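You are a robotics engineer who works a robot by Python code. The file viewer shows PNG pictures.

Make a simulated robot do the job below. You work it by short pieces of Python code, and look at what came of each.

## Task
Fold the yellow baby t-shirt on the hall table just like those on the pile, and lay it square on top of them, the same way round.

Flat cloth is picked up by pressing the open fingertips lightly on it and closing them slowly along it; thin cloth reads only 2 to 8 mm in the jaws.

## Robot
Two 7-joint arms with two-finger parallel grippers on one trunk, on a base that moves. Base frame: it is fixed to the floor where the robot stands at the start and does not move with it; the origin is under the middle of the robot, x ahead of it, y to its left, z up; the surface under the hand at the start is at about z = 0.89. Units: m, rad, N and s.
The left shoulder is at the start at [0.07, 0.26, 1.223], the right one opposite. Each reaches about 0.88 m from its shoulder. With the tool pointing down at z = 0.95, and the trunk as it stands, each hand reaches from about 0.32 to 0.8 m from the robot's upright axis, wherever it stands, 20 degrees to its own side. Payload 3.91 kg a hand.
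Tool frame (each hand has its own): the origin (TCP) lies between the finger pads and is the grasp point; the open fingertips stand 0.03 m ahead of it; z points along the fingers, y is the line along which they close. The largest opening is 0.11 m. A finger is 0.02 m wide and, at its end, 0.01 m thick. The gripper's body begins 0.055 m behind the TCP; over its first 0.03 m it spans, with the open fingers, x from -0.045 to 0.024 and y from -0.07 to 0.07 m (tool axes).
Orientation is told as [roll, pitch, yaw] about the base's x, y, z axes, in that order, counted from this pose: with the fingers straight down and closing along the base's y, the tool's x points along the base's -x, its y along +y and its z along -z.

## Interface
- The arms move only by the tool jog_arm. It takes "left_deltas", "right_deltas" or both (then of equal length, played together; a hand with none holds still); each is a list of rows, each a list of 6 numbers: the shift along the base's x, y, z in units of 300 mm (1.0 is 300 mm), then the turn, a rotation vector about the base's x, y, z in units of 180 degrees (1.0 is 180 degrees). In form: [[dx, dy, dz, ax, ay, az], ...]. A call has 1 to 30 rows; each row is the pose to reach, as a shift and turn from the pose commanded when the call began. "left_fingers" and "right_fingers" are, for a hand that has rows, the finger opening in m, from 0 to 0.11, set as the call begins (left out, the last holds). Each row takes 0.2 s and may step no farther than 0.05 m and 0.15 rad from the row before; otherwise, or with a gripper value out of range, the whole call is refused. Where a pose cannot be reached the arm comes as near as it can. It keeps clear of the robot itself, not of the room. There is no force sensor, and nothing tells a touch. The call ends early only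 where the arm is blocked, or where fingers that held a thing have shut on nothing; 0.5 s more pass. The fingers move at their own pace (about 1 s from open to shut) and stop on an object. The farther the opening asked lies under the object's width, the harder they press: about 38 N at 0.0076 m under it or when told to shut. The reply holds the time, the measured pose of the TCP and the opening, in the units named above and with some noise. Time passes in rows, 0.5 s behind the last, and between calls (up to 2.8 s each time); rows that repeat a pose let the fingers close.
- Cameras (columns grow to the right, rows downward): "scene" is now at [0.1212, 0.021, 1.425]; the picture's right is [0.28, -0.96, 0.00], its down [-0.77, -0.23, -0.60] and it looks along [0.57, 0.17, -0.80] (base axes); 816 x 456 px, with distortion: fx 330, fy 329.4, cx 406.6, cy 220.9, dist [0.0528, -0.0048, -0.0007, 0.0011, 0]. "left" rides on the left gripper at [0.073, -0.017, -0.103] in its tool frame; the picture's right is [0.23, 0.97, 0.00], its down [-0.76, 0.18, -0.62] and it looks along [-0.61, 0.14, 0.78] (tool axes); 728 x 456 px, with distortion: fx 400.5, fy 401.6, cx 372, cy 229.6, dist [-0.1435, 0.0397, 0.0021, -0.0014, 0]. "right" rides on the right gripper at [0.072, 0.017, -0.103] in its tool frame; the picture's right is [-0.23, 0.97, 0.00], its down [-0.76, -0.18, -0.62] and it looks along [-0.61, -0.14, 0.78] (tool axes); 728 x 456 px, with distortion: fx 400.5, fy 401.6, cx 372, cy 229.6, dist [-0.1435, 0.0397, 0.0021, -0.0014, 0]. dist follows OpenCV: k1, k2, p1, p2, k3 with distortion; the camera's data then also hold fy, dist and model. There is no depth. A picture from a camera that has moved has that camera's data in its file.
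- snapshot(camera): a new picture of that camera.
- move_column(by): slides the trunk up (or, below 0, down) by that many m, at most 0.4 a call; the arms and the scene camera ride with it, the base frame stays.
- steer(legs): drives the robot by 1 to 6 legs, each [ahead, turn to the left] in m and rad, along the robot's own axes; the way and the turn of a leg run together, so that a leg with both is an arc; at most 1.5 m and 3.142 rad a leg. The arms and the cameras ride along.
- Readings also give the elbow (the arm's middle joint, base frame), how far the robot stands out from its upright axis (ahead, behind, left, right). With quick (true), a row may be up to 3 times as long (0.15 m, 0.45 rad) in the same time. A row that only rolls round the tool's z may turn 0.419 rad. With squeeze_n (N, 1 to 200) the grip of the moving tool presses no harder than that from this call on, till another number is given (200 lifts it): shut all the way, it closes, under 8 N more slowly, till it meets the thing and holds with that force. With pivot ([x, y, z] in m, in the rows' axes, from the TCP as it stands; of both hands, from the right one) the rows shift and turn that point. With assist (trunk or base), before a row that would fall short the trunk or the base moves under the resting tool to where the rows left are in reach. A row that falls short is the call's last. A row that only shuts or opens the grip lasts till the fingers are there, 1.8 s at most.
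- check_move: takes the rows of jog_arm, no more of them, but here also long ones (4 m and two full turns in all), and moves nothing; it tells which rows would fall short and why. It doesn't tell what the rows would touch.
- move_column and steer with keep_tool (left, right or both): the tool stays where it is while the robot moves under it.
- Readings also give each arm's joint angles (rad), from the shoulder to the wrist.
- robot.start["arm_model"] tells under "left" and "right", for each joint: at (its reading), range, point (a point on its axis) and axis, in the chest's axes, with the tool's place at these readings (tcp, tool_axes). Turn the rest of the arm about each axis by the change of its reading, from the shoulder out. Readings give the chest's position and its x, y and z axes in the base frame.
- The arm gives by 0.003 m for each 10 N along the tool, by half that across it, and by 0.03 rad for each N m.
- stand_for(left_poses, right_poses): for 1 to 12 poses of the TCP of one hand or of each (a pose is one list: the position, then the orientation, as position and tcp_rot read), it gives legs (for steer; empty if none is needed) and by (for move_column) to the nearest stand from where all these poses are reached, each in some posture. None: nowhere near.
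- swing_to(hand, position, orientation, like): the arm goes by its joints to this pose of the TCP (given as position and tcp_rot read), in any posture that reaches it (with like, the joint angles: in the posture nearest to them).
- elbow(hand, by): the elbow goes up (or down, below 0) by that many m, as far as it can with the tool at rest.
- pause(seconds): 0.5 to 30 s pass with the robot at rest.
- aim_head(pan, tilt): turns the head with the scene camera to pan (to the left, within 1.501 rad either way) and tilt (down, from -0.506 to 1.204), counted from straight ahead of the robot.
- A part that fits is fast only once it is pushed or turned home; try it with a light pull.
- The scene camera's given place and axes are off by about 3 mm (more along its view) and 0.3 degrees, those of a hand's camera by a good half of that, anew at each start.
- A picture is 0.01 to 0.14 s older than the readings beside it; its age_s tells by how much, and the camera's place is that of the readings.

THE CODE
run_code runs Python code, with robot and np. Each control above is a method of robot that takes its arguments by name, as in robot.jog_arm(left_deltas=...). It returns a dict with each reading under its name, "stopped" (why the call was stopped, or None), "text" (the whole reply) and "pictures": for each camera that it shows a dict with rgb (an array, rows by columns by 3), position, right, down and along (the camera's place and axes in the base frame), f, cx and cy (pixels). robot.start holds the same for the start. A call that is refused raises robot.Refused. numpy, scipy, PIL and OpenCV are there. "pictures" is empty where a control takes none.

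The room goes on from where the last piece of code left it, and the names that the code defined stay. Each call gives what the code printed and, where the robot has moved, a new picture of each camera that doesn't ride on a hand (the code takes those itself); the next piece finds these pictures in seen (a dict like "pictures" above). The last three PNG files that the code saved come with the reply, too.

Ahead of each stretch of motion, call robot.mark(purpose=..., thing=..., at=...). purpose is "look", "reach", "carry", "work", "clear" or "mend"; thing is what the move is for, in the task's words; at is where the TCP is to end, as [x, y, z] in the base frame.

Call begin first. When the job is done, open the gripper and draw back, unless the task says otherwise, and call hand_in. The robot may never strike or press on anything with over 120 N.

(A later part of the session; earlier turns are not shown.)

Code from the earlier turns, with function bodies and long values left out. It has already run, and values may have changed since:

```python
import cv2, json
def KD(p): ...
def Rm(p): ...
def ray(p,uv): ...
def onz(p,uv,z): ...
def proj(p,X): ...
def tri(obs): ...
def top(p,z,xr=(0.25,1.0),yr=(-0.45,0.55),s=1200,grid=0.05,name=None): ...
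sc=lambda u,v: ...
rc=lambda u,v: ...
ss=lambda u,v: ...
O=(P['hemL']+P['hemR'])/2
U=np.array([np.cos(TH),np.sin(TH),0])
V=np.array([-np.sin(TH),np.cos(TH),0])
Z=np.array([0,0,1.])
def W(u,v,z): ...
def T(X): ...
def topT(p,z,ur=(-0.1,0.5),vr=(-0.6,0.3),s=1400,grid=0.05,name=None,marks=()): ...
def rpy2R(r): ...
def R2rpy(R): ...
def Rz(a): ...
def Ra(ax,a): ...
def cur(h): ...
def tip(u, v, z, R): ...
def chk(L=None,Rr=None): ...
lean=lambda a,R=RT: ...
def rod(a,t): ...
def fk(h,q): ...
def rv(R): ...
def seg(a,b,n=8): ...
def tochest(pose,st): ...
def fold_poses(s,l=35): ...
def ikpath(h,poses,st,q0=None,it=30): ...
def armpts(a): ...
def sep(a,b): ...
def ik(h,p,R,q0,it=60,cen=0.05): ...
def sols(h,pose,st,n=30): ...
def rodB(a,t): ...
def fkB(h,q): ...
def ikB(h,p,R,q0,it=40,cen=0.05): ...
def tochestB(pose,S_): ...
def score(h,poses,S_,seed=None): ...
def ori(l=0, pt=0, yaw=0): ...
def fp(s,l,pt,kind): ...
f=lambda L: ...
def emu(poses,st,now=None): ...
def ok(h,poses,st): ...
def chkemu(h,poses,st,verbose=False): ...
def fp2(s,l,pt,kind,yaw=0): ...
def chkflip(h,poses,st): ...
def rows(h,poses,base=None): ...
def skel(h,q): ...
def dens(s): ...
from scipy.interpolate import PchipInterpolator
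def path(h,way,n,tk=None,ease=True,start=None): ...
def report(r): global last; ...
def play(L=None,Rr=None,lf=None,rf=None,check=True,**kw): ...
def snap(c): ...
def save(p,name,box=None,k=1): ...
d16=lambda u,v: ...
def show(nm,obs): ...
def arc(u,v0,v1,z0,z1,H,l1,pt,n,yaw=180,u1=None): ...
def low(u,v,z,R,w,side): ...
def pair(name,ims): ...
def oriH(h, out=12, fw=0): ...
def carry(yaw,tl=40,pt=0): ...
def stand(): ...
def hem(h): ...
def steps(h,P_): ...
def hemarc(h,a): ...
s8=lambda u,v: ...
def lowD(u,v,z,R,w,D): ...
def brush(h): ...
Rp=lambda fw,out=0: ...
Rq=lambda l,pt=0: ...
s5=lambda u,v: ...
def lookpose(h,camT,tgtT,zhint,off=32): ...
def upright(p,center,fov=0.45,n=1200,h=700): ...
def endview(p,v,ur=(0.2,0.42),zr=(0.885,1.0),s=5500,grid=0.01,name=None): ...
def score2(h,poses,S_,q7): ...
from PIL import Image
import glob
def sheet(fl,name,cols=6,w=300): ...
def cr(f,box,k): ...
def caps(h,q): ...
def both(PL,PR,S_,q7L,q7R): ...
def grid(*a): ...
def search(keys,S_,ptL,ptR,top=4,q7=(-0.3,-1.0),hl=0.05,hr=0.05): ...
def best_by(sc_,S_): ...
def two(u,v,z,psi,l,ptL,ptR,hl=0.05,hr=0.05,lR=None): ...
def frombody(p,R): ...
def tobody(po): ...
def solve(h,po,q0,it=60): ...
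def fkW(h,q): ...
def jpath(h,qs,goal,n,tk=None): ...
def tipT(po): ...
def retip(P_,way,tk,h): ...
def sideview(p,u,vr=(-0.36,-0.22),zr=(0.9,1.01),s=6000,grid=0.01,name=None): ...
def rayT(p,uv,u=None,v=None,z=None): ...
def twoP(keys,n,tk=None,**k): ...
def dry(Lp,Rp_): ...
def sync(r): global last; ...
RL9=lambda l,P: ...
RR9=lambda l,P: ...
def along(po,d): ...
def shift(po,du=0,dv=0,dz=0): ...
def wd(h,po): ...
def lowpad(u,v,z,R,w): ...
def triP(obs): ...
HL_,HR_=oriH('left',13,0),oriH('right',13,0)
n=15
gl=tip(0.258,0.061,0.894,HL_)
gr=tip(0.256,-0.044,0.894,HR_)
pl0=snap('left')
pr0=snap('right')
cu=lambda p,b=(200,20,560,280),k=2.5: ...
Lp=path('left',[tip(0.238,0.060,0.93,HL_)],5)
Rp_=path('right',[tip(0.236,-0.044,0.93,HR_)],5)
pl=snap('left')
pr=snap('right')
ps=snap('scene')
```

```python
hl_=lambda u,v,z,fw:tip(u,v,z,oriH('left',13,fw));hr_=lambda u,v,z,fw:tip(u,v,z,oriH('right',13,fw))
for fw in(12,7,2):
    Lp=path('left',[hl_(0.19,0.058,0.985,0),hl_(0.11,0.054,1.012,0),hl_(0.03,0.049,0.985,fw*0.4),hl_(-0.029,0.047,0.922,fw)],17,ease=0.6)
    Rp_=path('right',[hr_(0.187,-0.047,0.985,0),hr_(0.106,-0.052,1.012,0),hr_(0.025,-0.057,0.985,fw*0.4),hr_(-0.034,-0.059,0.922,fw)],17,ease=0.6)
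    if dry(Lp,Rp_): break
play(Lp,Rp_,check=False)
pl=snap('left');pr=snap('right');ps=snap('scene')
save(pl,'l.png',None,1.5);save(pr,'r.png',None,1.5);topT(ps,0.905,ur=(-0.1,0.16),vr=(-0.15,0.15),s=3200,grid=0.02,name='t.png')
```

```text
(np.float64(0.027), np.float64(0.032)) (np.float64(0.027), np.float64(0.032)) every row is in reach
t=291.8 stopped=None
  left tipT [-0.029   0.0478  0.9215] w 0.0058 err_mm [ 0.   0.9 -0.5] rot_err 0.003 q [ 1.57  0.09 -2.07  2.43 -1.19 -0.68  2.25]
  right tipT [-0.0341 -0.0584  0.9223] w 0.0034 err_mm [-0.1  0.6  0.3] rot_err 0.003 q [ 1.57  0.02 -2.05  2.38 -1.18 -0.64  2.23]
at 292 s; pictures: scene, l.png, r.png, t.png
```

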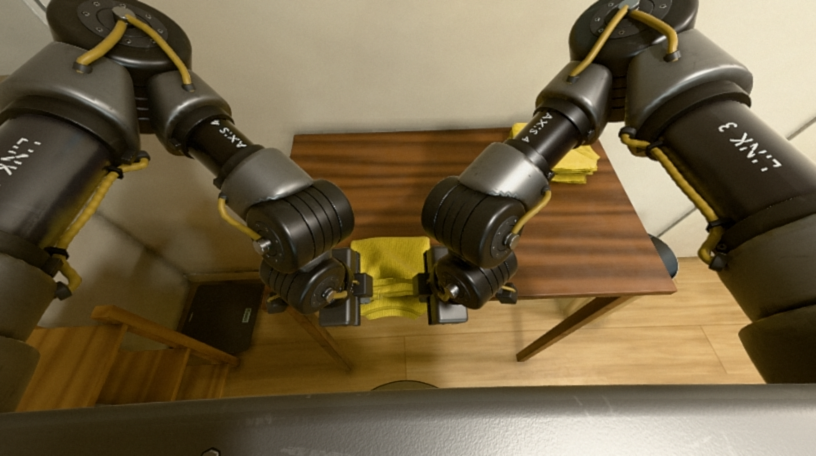

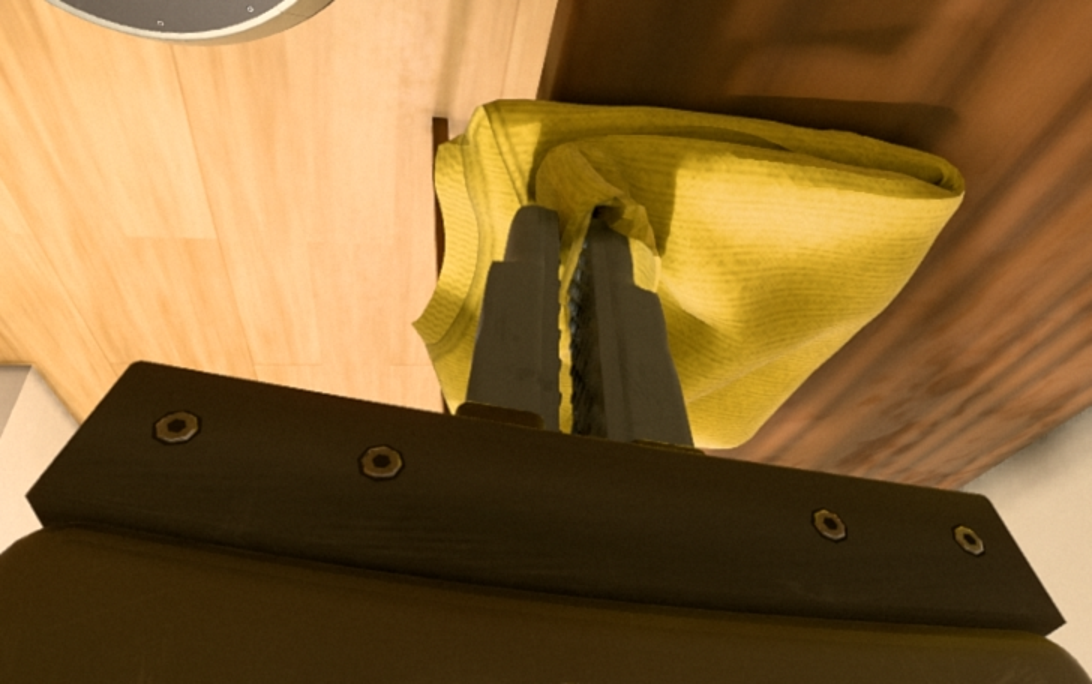

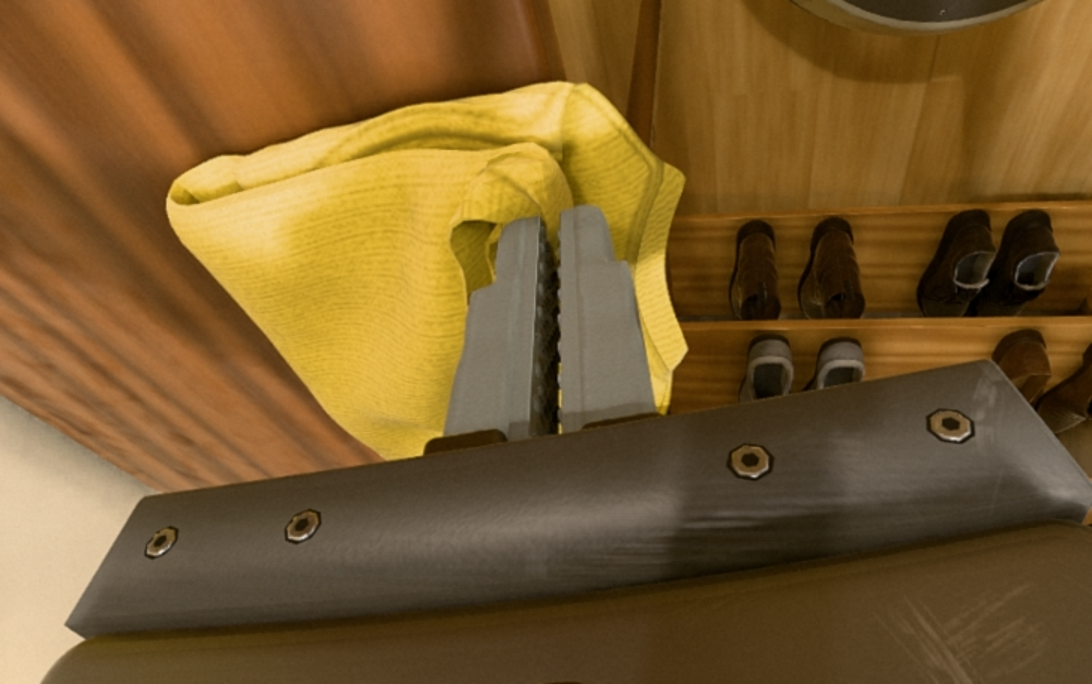

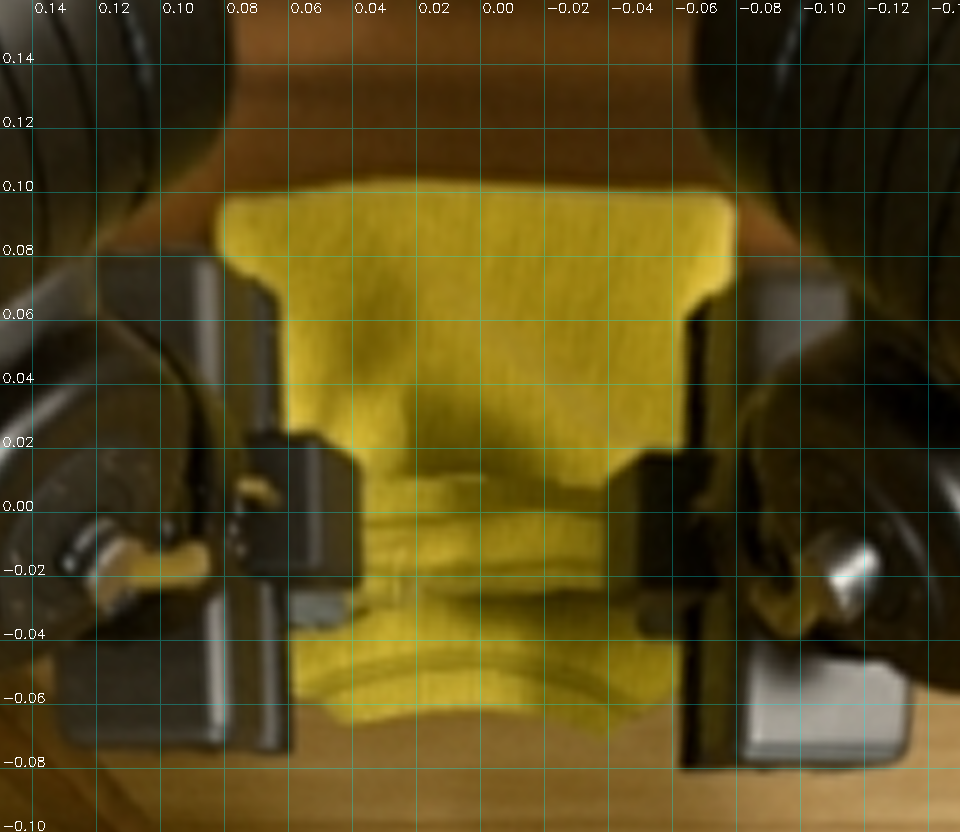

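```python
def loadp(f):
    j=json.load(open(f[:-4]+'.json'));j['rgb']=np.array(Image.open(f).convert('RGB'));return j
fs=sorted(glob.glob('pics/*_left.png')+glob.glob('pics/*_right.png'))
cand=[]
for f in fs:
    p=loadp(f)
    X=np.array([W(-1.0,v_,0.0) for v_ in(-0.4,-0.2,0,0.2,0.4)])
    d=(X-np.array(p['position']));ok=(d@np.array(p['along']))/np.linalg.norm(d,axis=1)>0.7
    uv=proj(p,X);vis=ok&(uv[:,0]>0)&(uv[:,0]<728)&(uv[:,1]>0)&(uv[:,1]<240)
    if vis.sum()>=2: cand.append((f,int(vis.sum())))
print(cand)
```

```text
[('pics/397_right.png', 4), ('pics/403_right.png', 4), ('pics/409_right.png', 4), ('pics/414_right.png', 4), ('pics/419_right.png', 4), ('pics/424_right.png', 4), ('pics/512_left.png', 3), ('pics/518_left.png', 3)]
at 292 s; pictures: none, as the robot has not moved
```

```python
def floor(p,z=0.0,ur=(-2.0,0.3),vr=(-1.2,1.0),s=400):
    im=topT(p,z,ur=ur,vr=vr,s=s,grid=0.2)
    us=np.arange(ur[1],ur[0],-1/s);vs=np.arange(vr[1],vr[0],-1/s);Vv,Uu=np.meshgrid(vs,us)
    d=O+Uu.reshape(-1,1)*U+Vv.reshape(-1,1)*V+z*Z-np.array(p['position'])
    im[((d@np.array(p['along']))/np.linalg.norm(d,axis=1)<0.62).reshape(Uu.shape)]//=4
    return im
pair('e.png',[floor(loadp('pics/397_right.png')),floor(loadp('pics/518_left.png'))])
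pair('t.png',[np.array(Image.open('pics/397_right.png').convert('RGB').resize((950,595))),np.array(Image.open('pics/518_left.png').convert('RGB').resize((950,595)))])
pair('s.png',[np.array(Image.open('pics/423_left.png').convert('RGB').resize((950,595))),np.array(Image.open('pics/428_left.png').convert('RGB').resize((950,595)))])
```

```text
at 292 s; pictures: e.png, t.png, s.png
```

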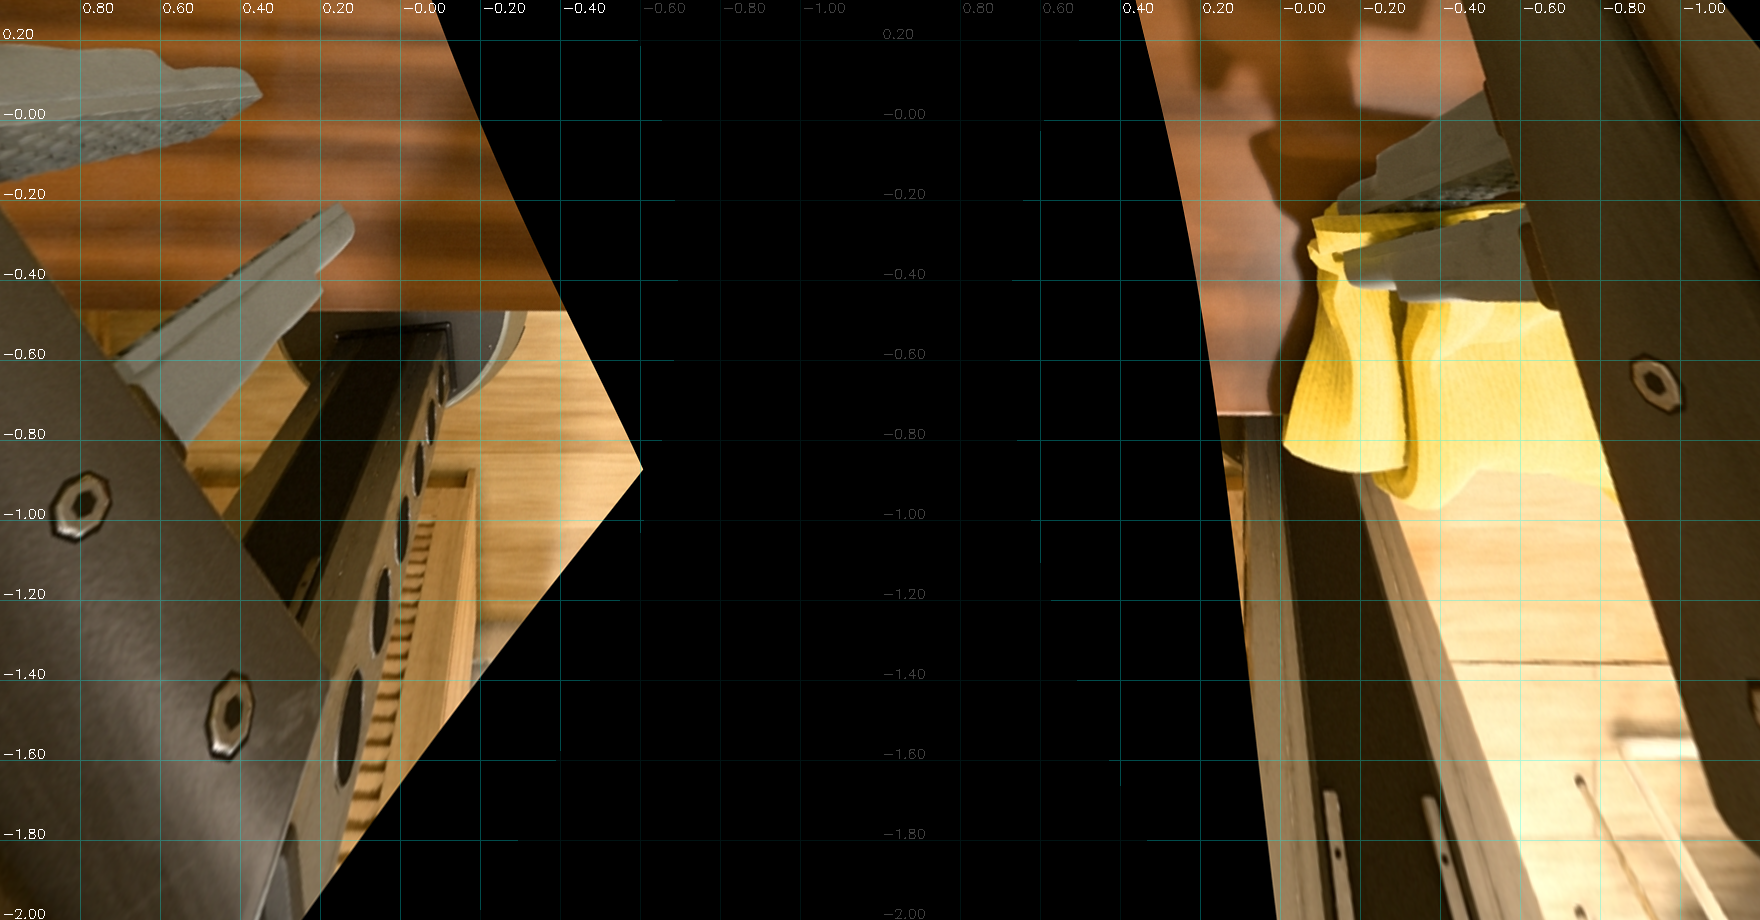

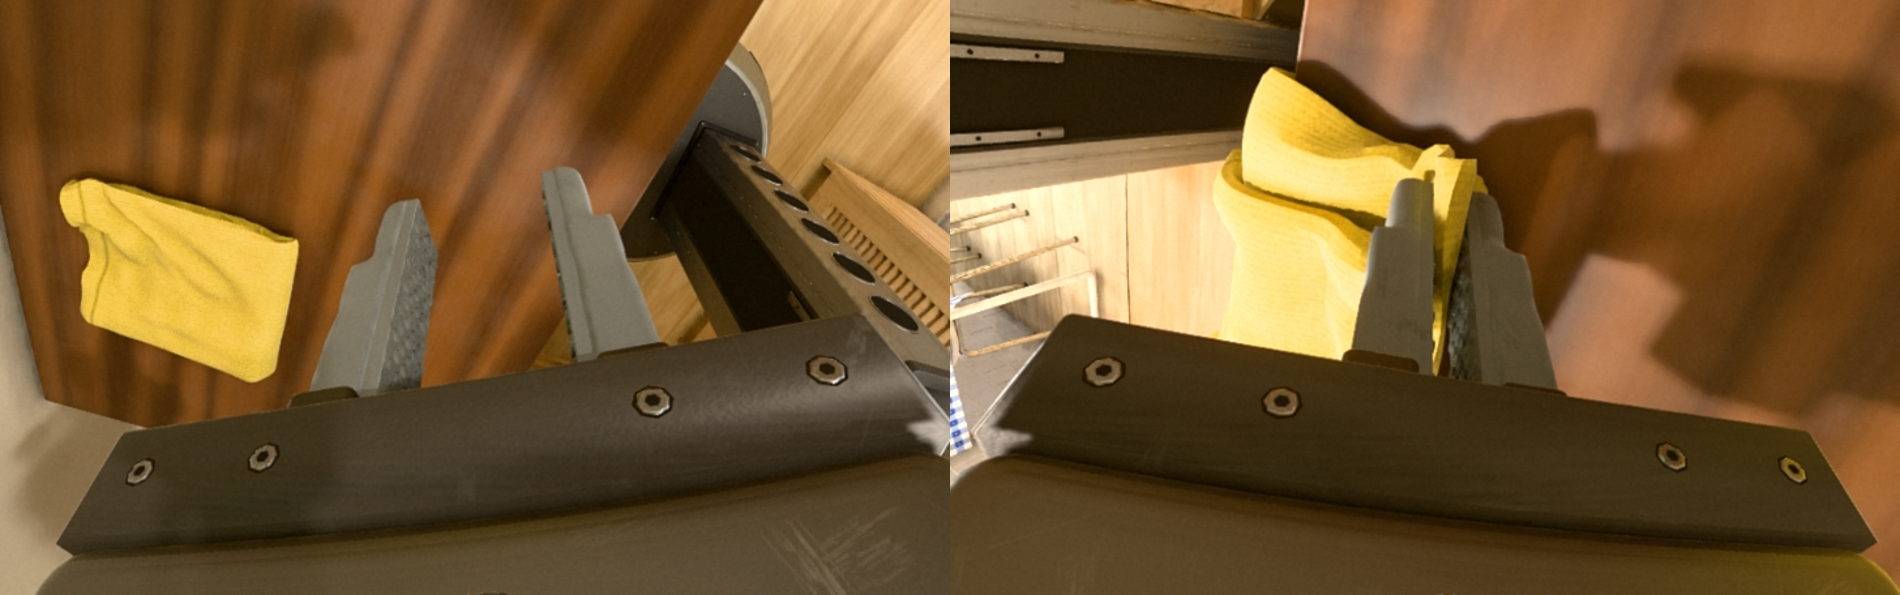

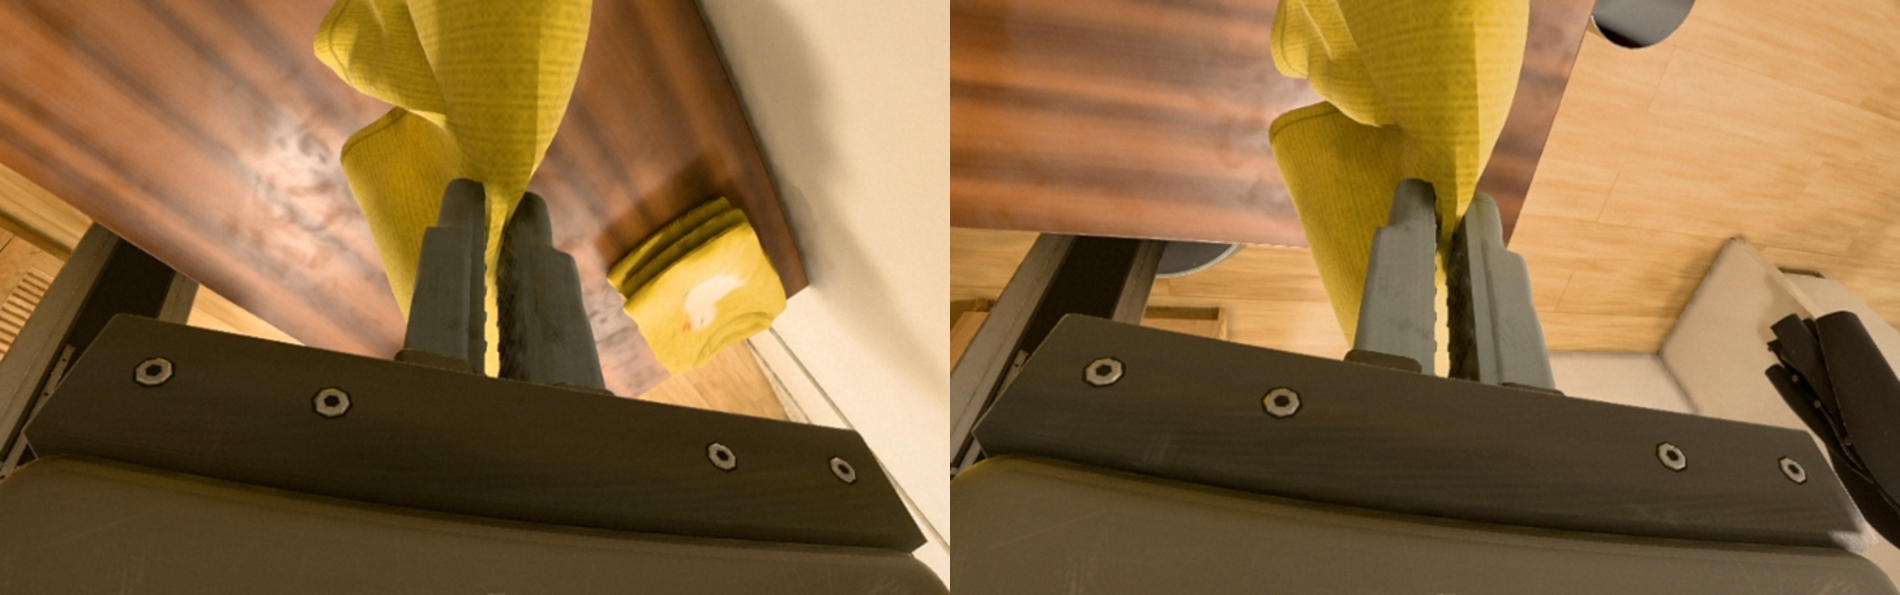

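```python
def farf(h,u,v,z,fw,w): return lowD(u,v,z,oriH(h,13,fw),w,U)
w=0.066
def sweep(h,v,du):
    f=hl_ if h=='left' else hr_
    return [f(-0.022+du,v,0.931,6),farf(h,0.030+du,v,0.926,-6,w),farf(h,0.028+du,v,0.9125,-12,w),farf(h,-0.025+du,v,0.9095,-14,w),farf(h,-0.066+du,v,0.899,-16,w),farf(h,-0.085+du,v,0.925,-16,w)]
tk=[0.15,0.3,0.42,0.64,0.84,1]
Lp=path('left',sweep('left',0.047,0.002),22,tk,ease=0.3);Rp_=path('right',sweep('right',-0.058,-0.002),22,tk,ease=0.3)
robot.mark(purpose='work',thing='hem of the yellow baby t-shirt',at=[float(x) for x in Lp[-1][0]])
if dry(Lp,Rp_):
    play(Lp,Rp_,lf=w,rf=w,squeeze_n=200,check=False)
    pl=snap('left');pr=snap('right');ps=snap('scene')
    save(pl,'l.png',None,1.5);save(pr,'r.png',None,1.5);topT(ps,0.905,ur=(-0.1,0.16),vr=(-0.15,0.15),s=3200,grid=0.02,name='t.png')
```

```text
(np.float64(0.016), np.float64(0.071)) (np.float64(0.016), np.float64(0.071)) every row is in reach
t=296.7 stopped=None
  left tipT [-0.1198  0.0477  0.9388] w 0.0665 err_mm [-0.3  0.6  0. ] rot_err 0.005 q [ 1.51  0.24 -1.92  2.42 -1.02 -0.2   2.12]
  right tipT [-0.1239 -0.058   0.9391] w 0.0656 err_mm [-0.4  0.   0.3] rot_err 0.003 q [ 1.51  0.17 -1.91  2.37 -1.02 -0.17  2.11]
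at 297 s; pictures: scene, l.png, r.png, t.png
```

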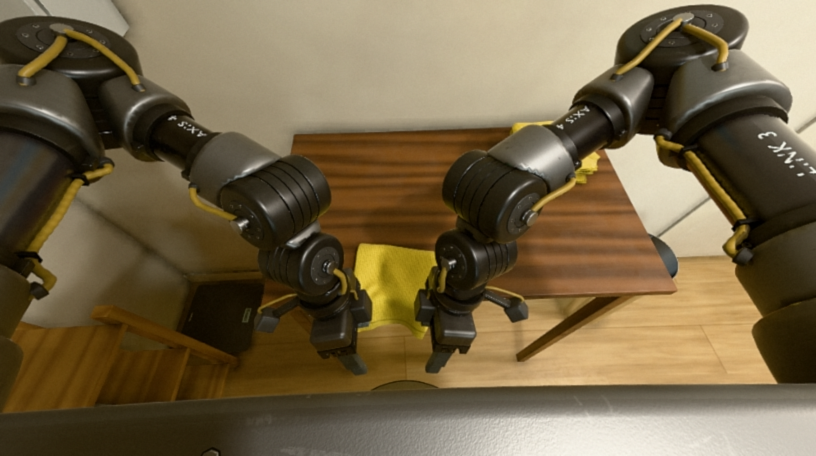

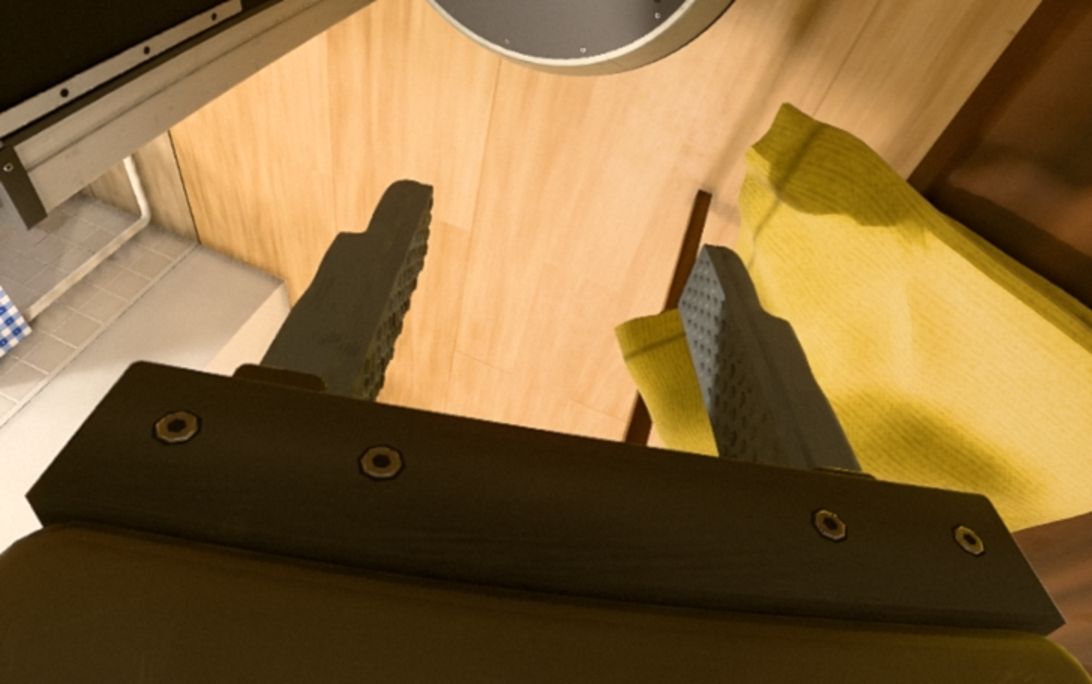

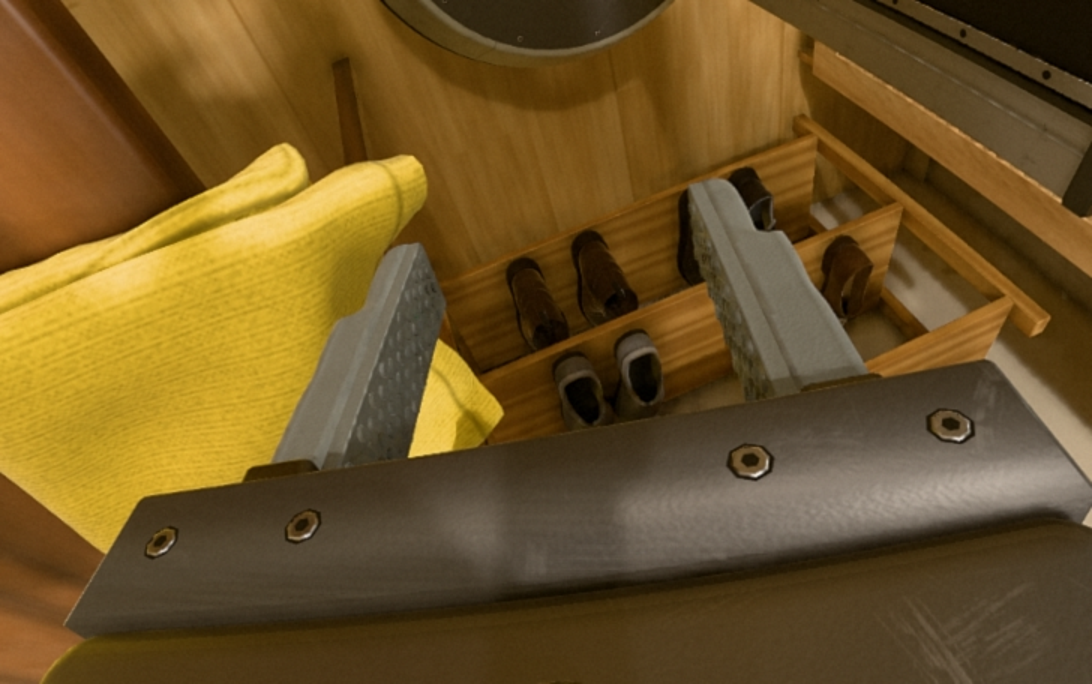

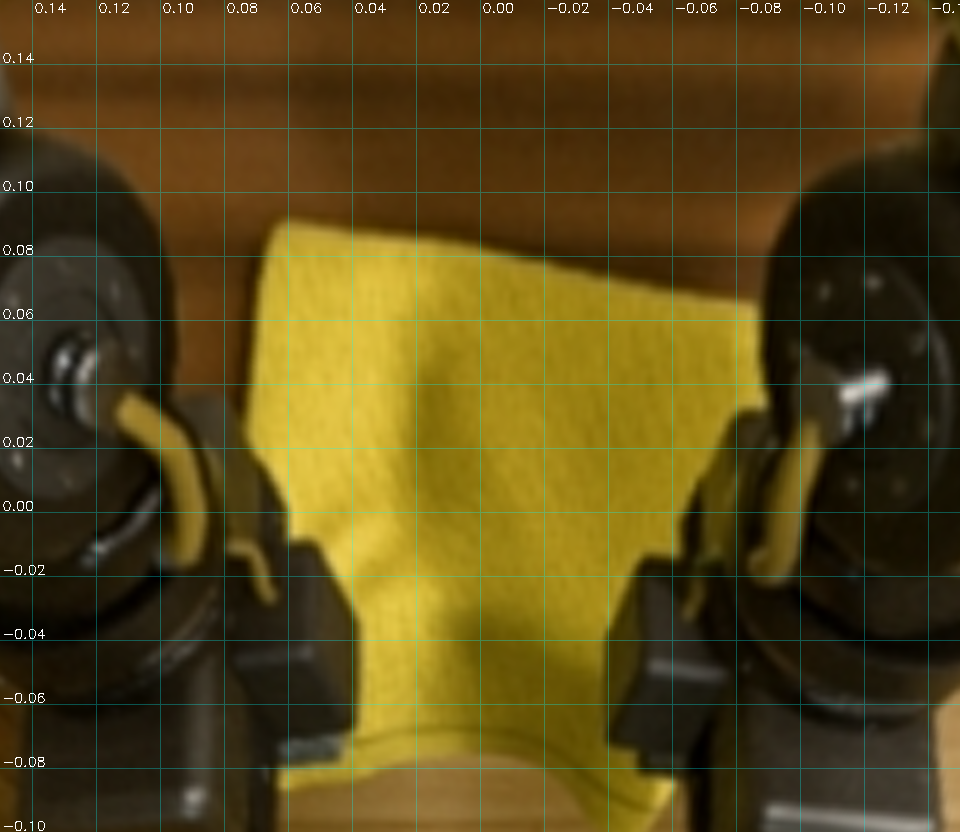

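```python
a=upright(pr,(-0.04,-0.04,0.89),fov=0.6,n=950,h=800);b=upright(pl,(-0.04,0.03,0.89),fov=0.6,n=950,h=800);pair('t.png',[a,b])
print('R hem corner',T(tri([(pr,(277,105)),(pl,(411,218))])[0]).round(3),tri([(pr,(277,105)),(pl,(411,218))])[1])
print('L hem corner',T(tri([(pr,(335,277)),(pl,(524,68))])[0]).round(3),tri([(pr,(335,277)),(pl,(524,68))])[1])
SG_=grid([-0.46,-0.5,-0.54],np.arange(-0.3,0.04,0.05),np.arange(-0.4,0.61,0.1),[-0.16,-0.08,0.0,0.08,0.16])
def keysG(psi,l0): return [(-0.09,-0.01,0.88,psi,l0),(-0.045,-0.012,0.885,psi,l0),(-0.02,-0.015,0.96,psi,l0+25),(0.02,-0.02,1.03,psi,-25),(0.05,-0.025,1.09,psi,0)]
for ptL,ptR in[(10,40),(15,45)]:
  for q7 in[(0.5,-0.5),(-0.8,-0.5)]:
    print('G',ptL,ptR,q7);sc_,_,_=search(keysG(81,-72),SG_,ptL,ptR,3,q7=q7);best_by(sc_,SG_)
```

```text
R hem corner [-0.093 -0.053  0.861] [array([-4.2,  1.9]), array([-3.1, -1.5])]
L hem corner [-0.079  0.08   0.881] [array([-3.4,  2. ]), array([-6.2, -3.1])]
G 10 40 (0.5, -0.5)
  0.15 [-0.5  -0.3   0.1   0.16] L [0.35 0.51 0.4  0.25 0.28] R [0.18 0.21 0.34 0.15 0.22] cl 0.06 wall 0.313 q7 [-1.  -1.  -0.5  1.   0.9] [-0.8 -0.8 -0.6 -0.2  1.2]
  0.13 [-0.5  -0.3   0.4   0.08] L [0.49 0.65 0.49 0.33 0.26] R [0.13 0.21 0.53 0.31 0.49] cl 0.06 wall 0.313 q7 [-1.  -0.9  0.3  0.9  0.6] [1.4 1.5 1.2 1.9 1.9]
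  0.12 [-0.54 -0.1   0.1   0.16] L [0.12 0.15 0.14 0.34 0.25] R [0.51 0.64 0.58 0.53 0.4 ] cl 0.06 wall 0.313 q7 [1.7 1.8 1.8 1.4 1. ] [-0.9 -0.9 -0.3  0.8  1.3]
   v-0.30: 0.15 [-0.5  -0.3   0.1   0.16];   v-0.25: 0.02 [-0.54 -0.25  0.4   0.16];   v-0.20: 0.02 [-0.54 -0.2  -0.    0.16];   v-0.15: 0.08 [-0.54 -0.15  0.1   0.16];   v-0.10: 0.12 [-0.54 -0.1   0.1   0.16];   v-0.05: -0.01 [-0.54 -0.05  0.2   0.16];   v-0.00: -0.04 [-0.54 -0.    0.1   0.16];
G 10 40 (-0.8, -0.5)
  0.15 [-0.5  -0.3   0.1   0.16] L [0.4  0.55 0.4  0.25 0.28] R [0.18 0.21 0.34 0.15 0.22] cl 0.06 wall 0.313 q7 [-1.  -1.  -0.5  1.   0.9] [-0.8 -0.8 -0.6 -0.2  1.2]
  0.13 [-0.5  -0.3   0.4   0.08] L [0.58 0.66 0.44 0.33 0.26] R [0.13 0.21 0.53 0.31 0.49] cl 0.06 wall 0.313 q7 [-1.  -1.   0.2  0.9  0.6] [1.4 1.5 1.2 1.9 1.9]
  0.12 [-0.5  -0.3  -0.    0.16] L [0.37 0.52 0.34 0.22 0.26] R [0.13 0.14 0.27 0.12 0.18] cl 0.06 wall 0.313 q7 [-1.  -1.  -0.6  1.1  0.9] [-0.8 -0.8 -0.6 -0.1  1. ]
   v-0.30: 0.15 [-0.5  -0.3   0.1   0.16];   v-0.25: 0.02 [-0.54 -0.25  0.4   0.16];   v-0.20: -0.02 [-0.54 -0.2   0.3   0.16];   v-0.15: -0.02 [-0.54 -0.15  0.3   0.16];   v-0.10: -0.02 [-0.54 -0.1   0.3   0.16];   v-0.05: -0.03 [-0.54 -0.05  0.2   0.16];   v-0.00: -0.05 [-0.54 -0.    0.1   0.16];
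G 15 45 (0.5, -0.5)
  0.09 [-0.54 -0.2   0.2   0.08] L [0.09 0.23 0.21 0.35 0.23] R [0.47 0.62 0.5  0.31 0.39] cl 0.059 wall 0.314 q7 [1.6 1.7 1.8 1.3 0.8] [-1.2 -1.1 -0.4  1.1  1.5]
  0.09 [-0.5 -0.3  0.3  0. ] L [0.09 0.17 0.27 0.37 0.23] R [0.17 0.23 0.47 0.33 0.49] cl 0.059 wall 0.314 q7 [1.7 1.8 1.4 1.2 0.7] [1.3 1.5 0.9 1.8 1.9]
  0.08 [-0.54 -0.15  0.2   0.16] L [0.16 0.08 0.18 0.31 0.14] R [0.5  0.63 0.6  0.59 0.44] cl 0.059 wall 0.314 q7 [1.7 1.9 1.6 1.3 0.9] [-0.9 -0.9 -0.3  0.8  1.3]
   v-0.30: 0.09 [-0.5 -0.3  0.3  0. ];   v-0.25: 0.03 [-0.54 -0.25  0.2  -0.08];   v-0.20: 0.09 [-0.54 -0.2   0.2   0.08];   v-0.15: 0.08 [-0.54 -0.15  0.2   0.16];   v-0.10: -0.03 [-0.54 -0.1   0.3   0.16];   v-0.05: -0.03 [-0.54 -0.05  0.2   0.16];   v-0.00: -0.04 [-0.54 -0.    0.1   0.16];
G 15 45 (-0.8, -0.5)
  0.05 [-0.54 -0.3   0.5   0.16] L [0.64 0.75 0.76 0.24 0.05] R [0.33 0.48 0.67 0.45 0.32] cl 0.059 wall 0.314 q7 [-0.9 -0.8 -0.5 -0.7 -0.9] [-1.  -1.  -0.7  0.2  1.4]
  0.03 [-0.54 -0.3   0.4   0.16] L [0.56 0.68 0.76 0.27 0.03] R [0.34 0.47 0.63 0.47 0.32] cl 0.059 wall 0.314 q7 [-0.9 -0.8 -0.6 -0.9 -1.4] [-0.9 -0.9 -0.6  0.3  1.3]
  0.03 [-0.54 -0.25  0.2  -0.08] L [0.07 0.19 0.25 0.35 0.03] R [0.26 0.33 0.36 0.55 0.59] cl 0.059 wall 0.314 q7 [0.9 1.1 1.7 1.2 0.5] [1.1 1.4 1.8 1.8 1.8]
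   v-0.30: 0.05 [-0.54 -0.3   0.5   0.16];   v-0.25: 0.03 [-0.54 -0.25  0.2  -0.08];   v-0.20: 0.02 [-0.54 -0.2   0.4   0.16];   v-0.15: -0.02 [-0.54 -0.15  0.3   0.16];   v-0.10: -0.02 [-0.54 -0.1   0.3   0.16];   v-0.05: -0.03 [-0.54 -0.05  0.2   0.16];   v-0.00: -0.04 [-0.54 -0.    0.1   0.16];
at 297 s; pictures: t.png
```

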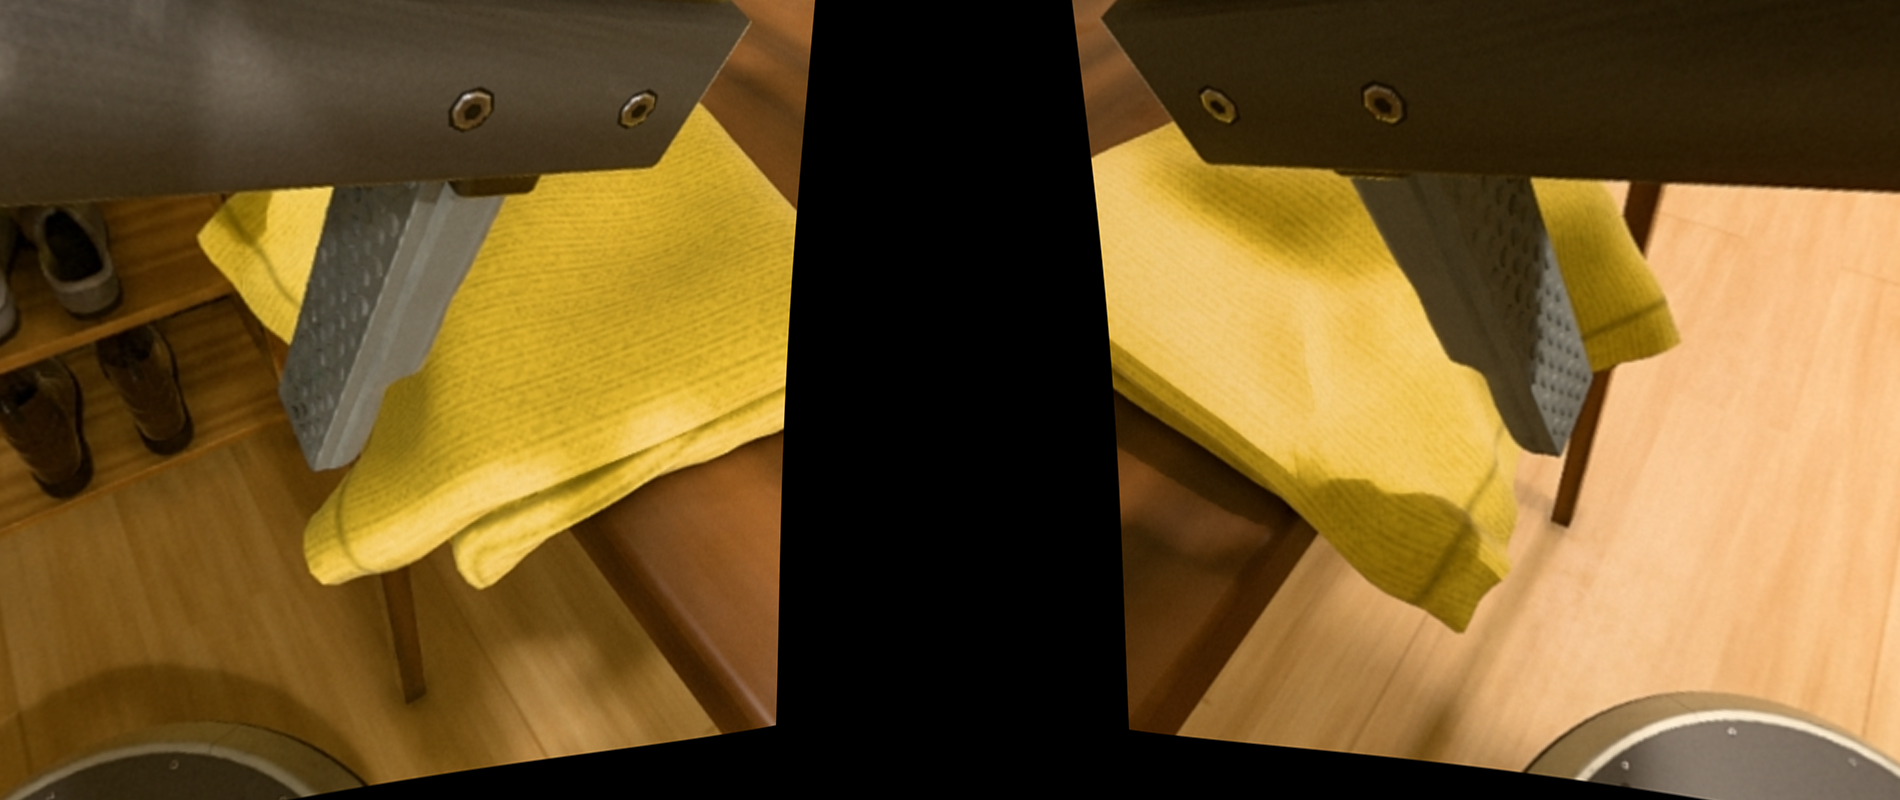

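```python
def densify(keys,m=3):
    K=np.array(keys,float);t=np.linspace(0,len(K)-1,(len(K)-1)*m+1)
    return [tuple(x) for x in PchipInterpolator(np.arange(len(K)),K,axis=0)(t)]
def search2(keys,S_,q7,top=4,hl=0.05,hr=0.05,rev=False):
    PP=[two(*k,hl,hr) for k in densify(keys)]
    if rev: PP=PP[::-1]
    mL,mR,cl,wl,qL,qR=both([p[0] for p in PP],[p[1] for p in PP],S_,*q7)
    st=np.maximum(np.abs(np.diff(qL,axis=1)).max((1,2)),np.abs(np.diff(qR,axis=1)).max((1,2)))
    sc_=np.minimum(np.minimum(mL.min(1),mR.min(1)),np.minimum(cl.min(1),wl.min(1)+0.02)*6)-0.15*np.maximum(0,st-0.5)
    for i in np.argsort(-sc_)[:top]:
        print('  %.2f'%sc_[i],S_[i].round(2),'L %.2f R %.2f cl %.3f wall %.3f step %.2f'%(mL[i].min(),mR[i].min(),cl[i].min(),wl[i].min(),st[i]),'qL',qL[i,0].round(1),qL[i,-1].round(1),'qR',qR[i,0].round(1),qR[i,-1].round(1))
    return sc_,qL,qR
SP=grid([-0.22,-0.26,-0.30],np.arange(-0.42,-0.09,0.04),np.arange(-0.9,-0.15,0.1),[0.12,0.19])
for ptL,ptR,le in[(15,48,18),(20,52,18),(20,52,28)]:
    print('H',ptL,ptR,le)
    KH=[(0.30,-0.285,1.12,0,-8,ptL,ptR),(0.306,-0.295,1.075,0,-2,ptL,ptR),(0.306,-0.37,1.025,0,le*0.5,ptL,ptR),(0.304,-0.438,0.972,-2,le,ptL,ptR)]
    search2(KH,SP,(0.3,1.8),4)
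```

```text
H 15 48 18
  0.09 [-0.22 -0.1  -0.9   0.19] L 0.14 R 0.09 cl 0.064 wall -0.002 step 0.39 qL [ 2.   0.7 -2.2  2.1 -1.2 -0.2  0.7] [ 1.4 -0.1 -2.3  0.6 -1.3  0.3  0. ] qR [ 1.3 -0.3 -1.6  1.7 -1.1 -1.   2.3] [ 1.   0.1 -1.5  1.3 -0.4 -0.4  1.5]
  0.08 [-0.22 -0.22 -0.7   0.19] L 0.20 R 0.08 cl 0.064 wall 0.012 step 0.22 qL [ 2.   0.8 -2.2  2.2 -1.1 -0.3  0.5] [ 1.5 -0.  -2.3  1.1 -1.3  0.1  0.2] qR [ 0.7 -0.3 -1.3  1.7 -0.6 -1.6  1.2] [ 0.6  0.1 -1.2  1.6 -0.4 -0.8  1.3]
  0.07 [-0.22 -0.18 -0.8   0.19] L 0.19 R 0.07 cl 0.064 wall 0.000 step 0.24 qL [ 2.   0.8 -2.2  2.2 -1.2 -0.3  0.6] [ 1.5  0.  -2.3  1.1 -1.3  0.1  0.2] qR [ 0.7 -0.3 -1.2  1.7 -0.7 -1.6  1.2] [ 0.7  0.1 -1.2  1.5 -0.5 -0.7  1.3]
  0.05 [-0.26 -0.14 -0.8   0.19] L 0.10 R 0.05 cl 0.064 wall 0.027 step 0.46 qL [ 1.9  0.8 -2.2  2.  -1.1 -0.2  0.5] [ 1.4 -0.2 -2.5  0.4 -1.3  0.4 -0.1] qR [ 1.2 -0.3 -1.5  1.5 -1.2 -1.1  2.2] [ 0.9  0.1 -1.5  1.3 -0.4 -0.5  1.5]
H 20 52 18
  0.13 [-0.22 -0.1  -0.9   0.19] L 0.13 R 0.15 cl 0.060 wall 0.006 step 0.35 qL [ 2.   0.7 -2.2  2.2 -1.2 -0.3  0.8] [ 1.4 -0.1 -2.3  0.7 -1.3  0.1  0.1] qR [ 1.2 -0.3 -1.6  1.7 -1.  -1.1  2.1] [ 0.9  0.1 -1.5  1.3 -0.3 -0.4  1.4]
  0.11 [-0.26 -0.1  -0.9   0.19] L 0.15 R 0.11 cl 0.060 wall 0.036 step 0.48 qL [ 1.9  0.7 -2.2  2.1 -1.2 -0.3  0.6] [ 1.4 -0.1 -2.4  0.4 -1.3  0.2 -0.1] qR [ 1.2 -0.3 -1.6  1.5 -0.8 -1.   1.9] [ 0.9  0.  -1.5  1.1 -0.4 -0.3  1.4]
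  0.11 [-0.22 -0.22 -0.7   0.19] L 0.18 R 0.11 cl 0.060 wall 0.015 step 0.21 qL [ 2.   0.7 -2.2  2.3 -1.2 -0.4  0.7] [ 1.5 -0.  -2.3  1.2 -1.3 -0.   0.3] qR [ 0.8 -0.3 -1.4  1.8 -0.7 -1.6  1.4] [ 0.8  0.2 -1.5  1.6 -0.1 -0.8  1.4]
  0.10 [-0.26 -0.14 -0.8   0.19] L 0.14 R 0.10 cl 0.060 wall 0.040 step 0.40 qL [ 1.9  0.7 -2.2  2.1 -1.2 -0.3  0.6] [ 1.4 -0.1 -2.3  0.6 -1.3  0.1 -0.1] qR [ 1.2 -0.3 -1.5  1.6 -1.  -1.2  2. ] [ 0.9  0.1 -1.5  1.3 -0.3 -0.5  1.5]
H 20 52 28
  0.05 [-0.22 -0.22 -0.7   0.19] L 0.05 R 0.11 cl 0.060 wall 0.015 step 0.35 qL [ 2.   0.7 -2.2  2.3 -1.2 -0.4  0.7] [ 1.4 -0.2 -2.4  0.8 -1.4  0.2  0.1] qR [ 0.8 -0.3 -1.4  1.8 -0.7 -1.6  1.4] [ 0.7  0.2 -1.4  1.6 -0.2 -0.6  1.5]
  0.05 [-0.26 -0.3  -0.5   0.19] L 0.06 R 0.05 cl 0.060 wall 0.040 step 0.37 qL [ 1.9  0.7 -2.1  2.1 -1.1 -0.3  0.3] [ 1.4 -0.2 -2.3  0.7 -1.4  0.  -0.1] qR [ 0.8 -0.4 -1.4  1.6 -0.5 -1.6  1.4] [ 0.7  0.2 -1.5  1.6  0.  -0.8  1.5]
  0.05 [-0.22 -0.18 -0.9   0.19] L 0.09 R 0.05 cl 0.060 wall -0.011 step 0.30 qL [ 2.   0.9 -2.3  2.4 -1.2 -0.4  0.8] [ 1.5  0.  -2.4  1.  -1.4  0.2  0.2] qR [ 0.8 -0.4 -1.4  1.7 -0.7 -1.4  1.3] [ 0.7  0.  -1.3  1.4 -0.4 -0.4  1.4]
  0.05 [-0.22 -0.22 -0.8   0.19] L 0.09 R 0.05 cl 0.060 wall -0.002 step 0.28 qL [ 2.   0.8 -2.3  2.4 -1.2 -0.4  0.7] [ 1.5 -0.  -2.4  1.1 -1.4  0.1  0.3] qR [ 0.8 -0.4 -1.4  1.7 -0.5 -1.5  1.3] [ 0.7  0.1 -1.3  1.5 -0.3 -0.6  1.4]
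at 297 s; pictures: none, as the robot has not moved
```

```python
SG_=grid([-0.46,-0.5,-0.54,-0.58],np.arange(-0.42,-0.09,0.04),np.arange(0.0,0.71,0.1),[0.0,0.08,0.16])
SG_=SG_[np.hypot(SG_[:,0]+0.875,np.minimum(0,SG_[:,1]+0.19))>0.325]
for ptL,ptR in[(12,44),(17,48)]:
  KG=[(-0.11,-0.025,0.88,81,-80,ptL,ptR),(-0.03,-0.012,0.88,81,-80,ptL,ptR),(-0.05,-0.012,0.90,81,-76,ptL,ptR),(-0.01,-0.018,0.98,81,-50,ptL,ptR),(0.03,-0.025,1.05,78,-28,ptL,ptR),(0.04,-0.05,1.12,70,-10,ptL,ptR)]
  for q7 in[(-0.8,-0.8)]:
    print('G',ptL,ptR,q7);sc_,_,_=search2(KG,SG_,q7,5);best_by(sc_,SG_)
```

```text
G 12 44 (-0.8, -0.8)
  0.23 [-0.5  -0.38  0.6   0.16] L 0.24 R 0.23 cl 0.063 wall 0.340 step 0.45 qL [ 0.5  0.5 -1.6  1.4  0.8 -0.1 -0.8] [ 1.8 -0.2 -2.1  1.  -1.1  0.2  0.3] qR [ 0.1 -0.2 -1.2  1.   1.2 -0.  -1.1] [ 0.5 -0.1 -0.5  2.   0.6 -1.7 -0.7]
  0.21 [-0.46 -0.34  0.5   0.16] L 0.28 R 0.24 cl 0.063 wall 0.340 step 0.70 qL [ 0.3  0.6 -1.5  1.6  0.9 -0.1 -0.9] [ 1.9  0.  -2.1  1.5 -1.1  0.1  0.6] qR [-0.  -0.2 -1.2  1.2  1.1  0.1 -1.2] [ 0.5  0.  -0.8  2.1  0.7 -1.8 -0.6]
  0.20 [-0.46 -0.34  0.6   0.16] L 0.28 R 0.21 cl 0.063 wall 0.340 step 0.59 qL [ 0.4  0.5 -1.6  1.5  0.8 -0.1 -0.9] [ 1.9 -0.1 -2.   1.3 -1.1  0.1  0.5] qR [-0.1 -0.1 -1.1  1.2  1.1  0.1 -1.3] [ 0.5  0.2 -0.8  2.2  0.8 -1.8 -0.5]
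  0.19 [-0.58 -0.34  0.3   0.16] L 0.22 R 0.19 cl 0.063 wall 0.340 step 0.53 qL [ 0.4  0.6 -1.5  1.4  0.9 -0.2 -0.8] [ 1.8  0.1 -2.1  1.  -1.1  0.2  0.4] qR [ 0.4 -0.2 -1.6  0.9  1.1 -0.3 -0.8] [ 1.   0.1 -0.8  1.5 -1.2 -0.8  1.3]
  0.19 [-0.5  -0.34  0.6   0.16] L 0.19 R 0.23 cl 0.063 wall 0.340 step 0.49 qL [ 0.5  0.5 -1.6  1.4  0.8 -0.1 -0.9] [ 1.8 -0.2 -2.   1.  -1.1  0.2  0.4] qR [-0.  -0.1 -1.1  1.2  1.1  0.  -1.2] [ 0.4 -0.  -0.5  2.1  0.6 -1.8 -0.8]
   v-0.42: 0.14 [-0.5  -0.42  0.5   0.08];   v-0.38: 0.23 [-0.5  -0.38  0.6   0.16];   v-0.34: 0.21 [-0.46 -0.34  0.5   0.16];   v-0.30: 0.00 [-0.5  -0.3   0.6   0.16];   v-0.26: -0.03 [-0.5  -0.26  0.6   0.16];   v-0.22: -0.01 [-0.54 -0.22  0.4   0.16];   v-0.18: 0.01 [-0.54 -0.18  0.4   0.16];   v-0.14: -0.02 [-0.54 -0.14  0.3   0.16];   v-0.10: -0.01 [-0.54 -0.1   0.3   0.16];
G 17 48 (-0.8, -0.8)
  0.20 [-0.46 -0.38  0.6   0.16] L 0.22 R 0.23 cl 0.061 wall 0.342 step 0.59 qL [ 0.4  0.6 -1.6  1.5  0.9 -0.1 -0.9] [ 1.9 -0.1 -2.1  1.3 -1.1  0.1  0.5] qR [ 0.  -0.2 -1.2  1.1  1.1  0.  -1.2] [ 0.4 -0.  -0.6  2.1  0.6 -1.7 -0.6]
  0.20 [-0.58 -0.38  0.3   0.08] L 0.25 R 0.26 cl 0.061 wall 0.342 step 0.78 qL [ 0.5  0.7 -1.5  1.7  1.  -0.4 -0.9] [ 2.   0.1 -2.2  1.  -1.2  0.3  0.4] qR [ 0.5 -0.1 -1.6  1.2  1.  -0.4 -1. ] [ 1.3  0.1 -1.   1.5 -1.2 -0.7  1.5]
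  0.20 [-0.5  -0.42  0.6   0.08] L 0.26 R 0.21 cl 0.061 wall 0.342 step 0.59 qL [ 0.6  0.7 -1.6  1.7  0.8 -0.3 -0.8] [ 2.  -0.1 -2.1  1.  -1.1  0.3  0.3] qR [ 0.1 -0.2 -1.2  1.3  1.1 -0.2 -1.4] [ 0.7 -0.1 -0.6  2.   0.7 -1.8 -0.7]
  0.19 [-0.46 -0.38  0.7   0.16] L 0.19 R 0.26 cl 0.061 wall 0.342 step 0.49 qL [ 0.5  0.5 -1.6  1.4  0.8 -0.1 -0.9] [ 1.8 -0.2 -2.   1.1 -1.1  0.1  0.4] qR [-0.  -0.1 -1.1  1.2  1.1  0.1 -1.2] [ 0.5  0.2 -0.7  2.2  0.8 -1.7 -0.5]
  0.17 [-0.46 -0.42  0.7   0.16] L 0.24 R 0.17 cl 0.061 wall 0.342 step 0.42 qL [ 0.5  0.5 -1.6  1.4  0.7 -0.1 -0.8] [ 1.8 -0.2 -2.   1.1 -1.1  0.1  0.3] qR [ 0.1 -0.2 -1.2  1.   1.2 -0.  -1.1] [ 0.5  0.1 -0.7  2.1  0.7 -1.6 -0.5]
   v-0.42: 0.20 [-0.5  -0.42  0.6   0.08];   v-0.38: 0.20 [-0.46 -0.38  0.6   0.16];   v-0.34: 0.17 [-0.58 -0.34  0.4   0.16];   v-0.30: 0.05 [-0.54 -0.3   0.5   0.16];   v-0.26: 0.04 [-0.54 -0.26  0.5   0.16];   v-0.22: 0.03 [-0.54 -0.22  0.4   0.16];   v-0.18: 0.03 [-0.54 -0.18  0.4   0.16];   v-0.14: -0.01 [-0.54 -0.14  0.4   0.16];   v-0.10: -0.03 [-0.54 -0.1   0.4   0.16];
at 297 s; pictures: none, as the robot has not moved
```

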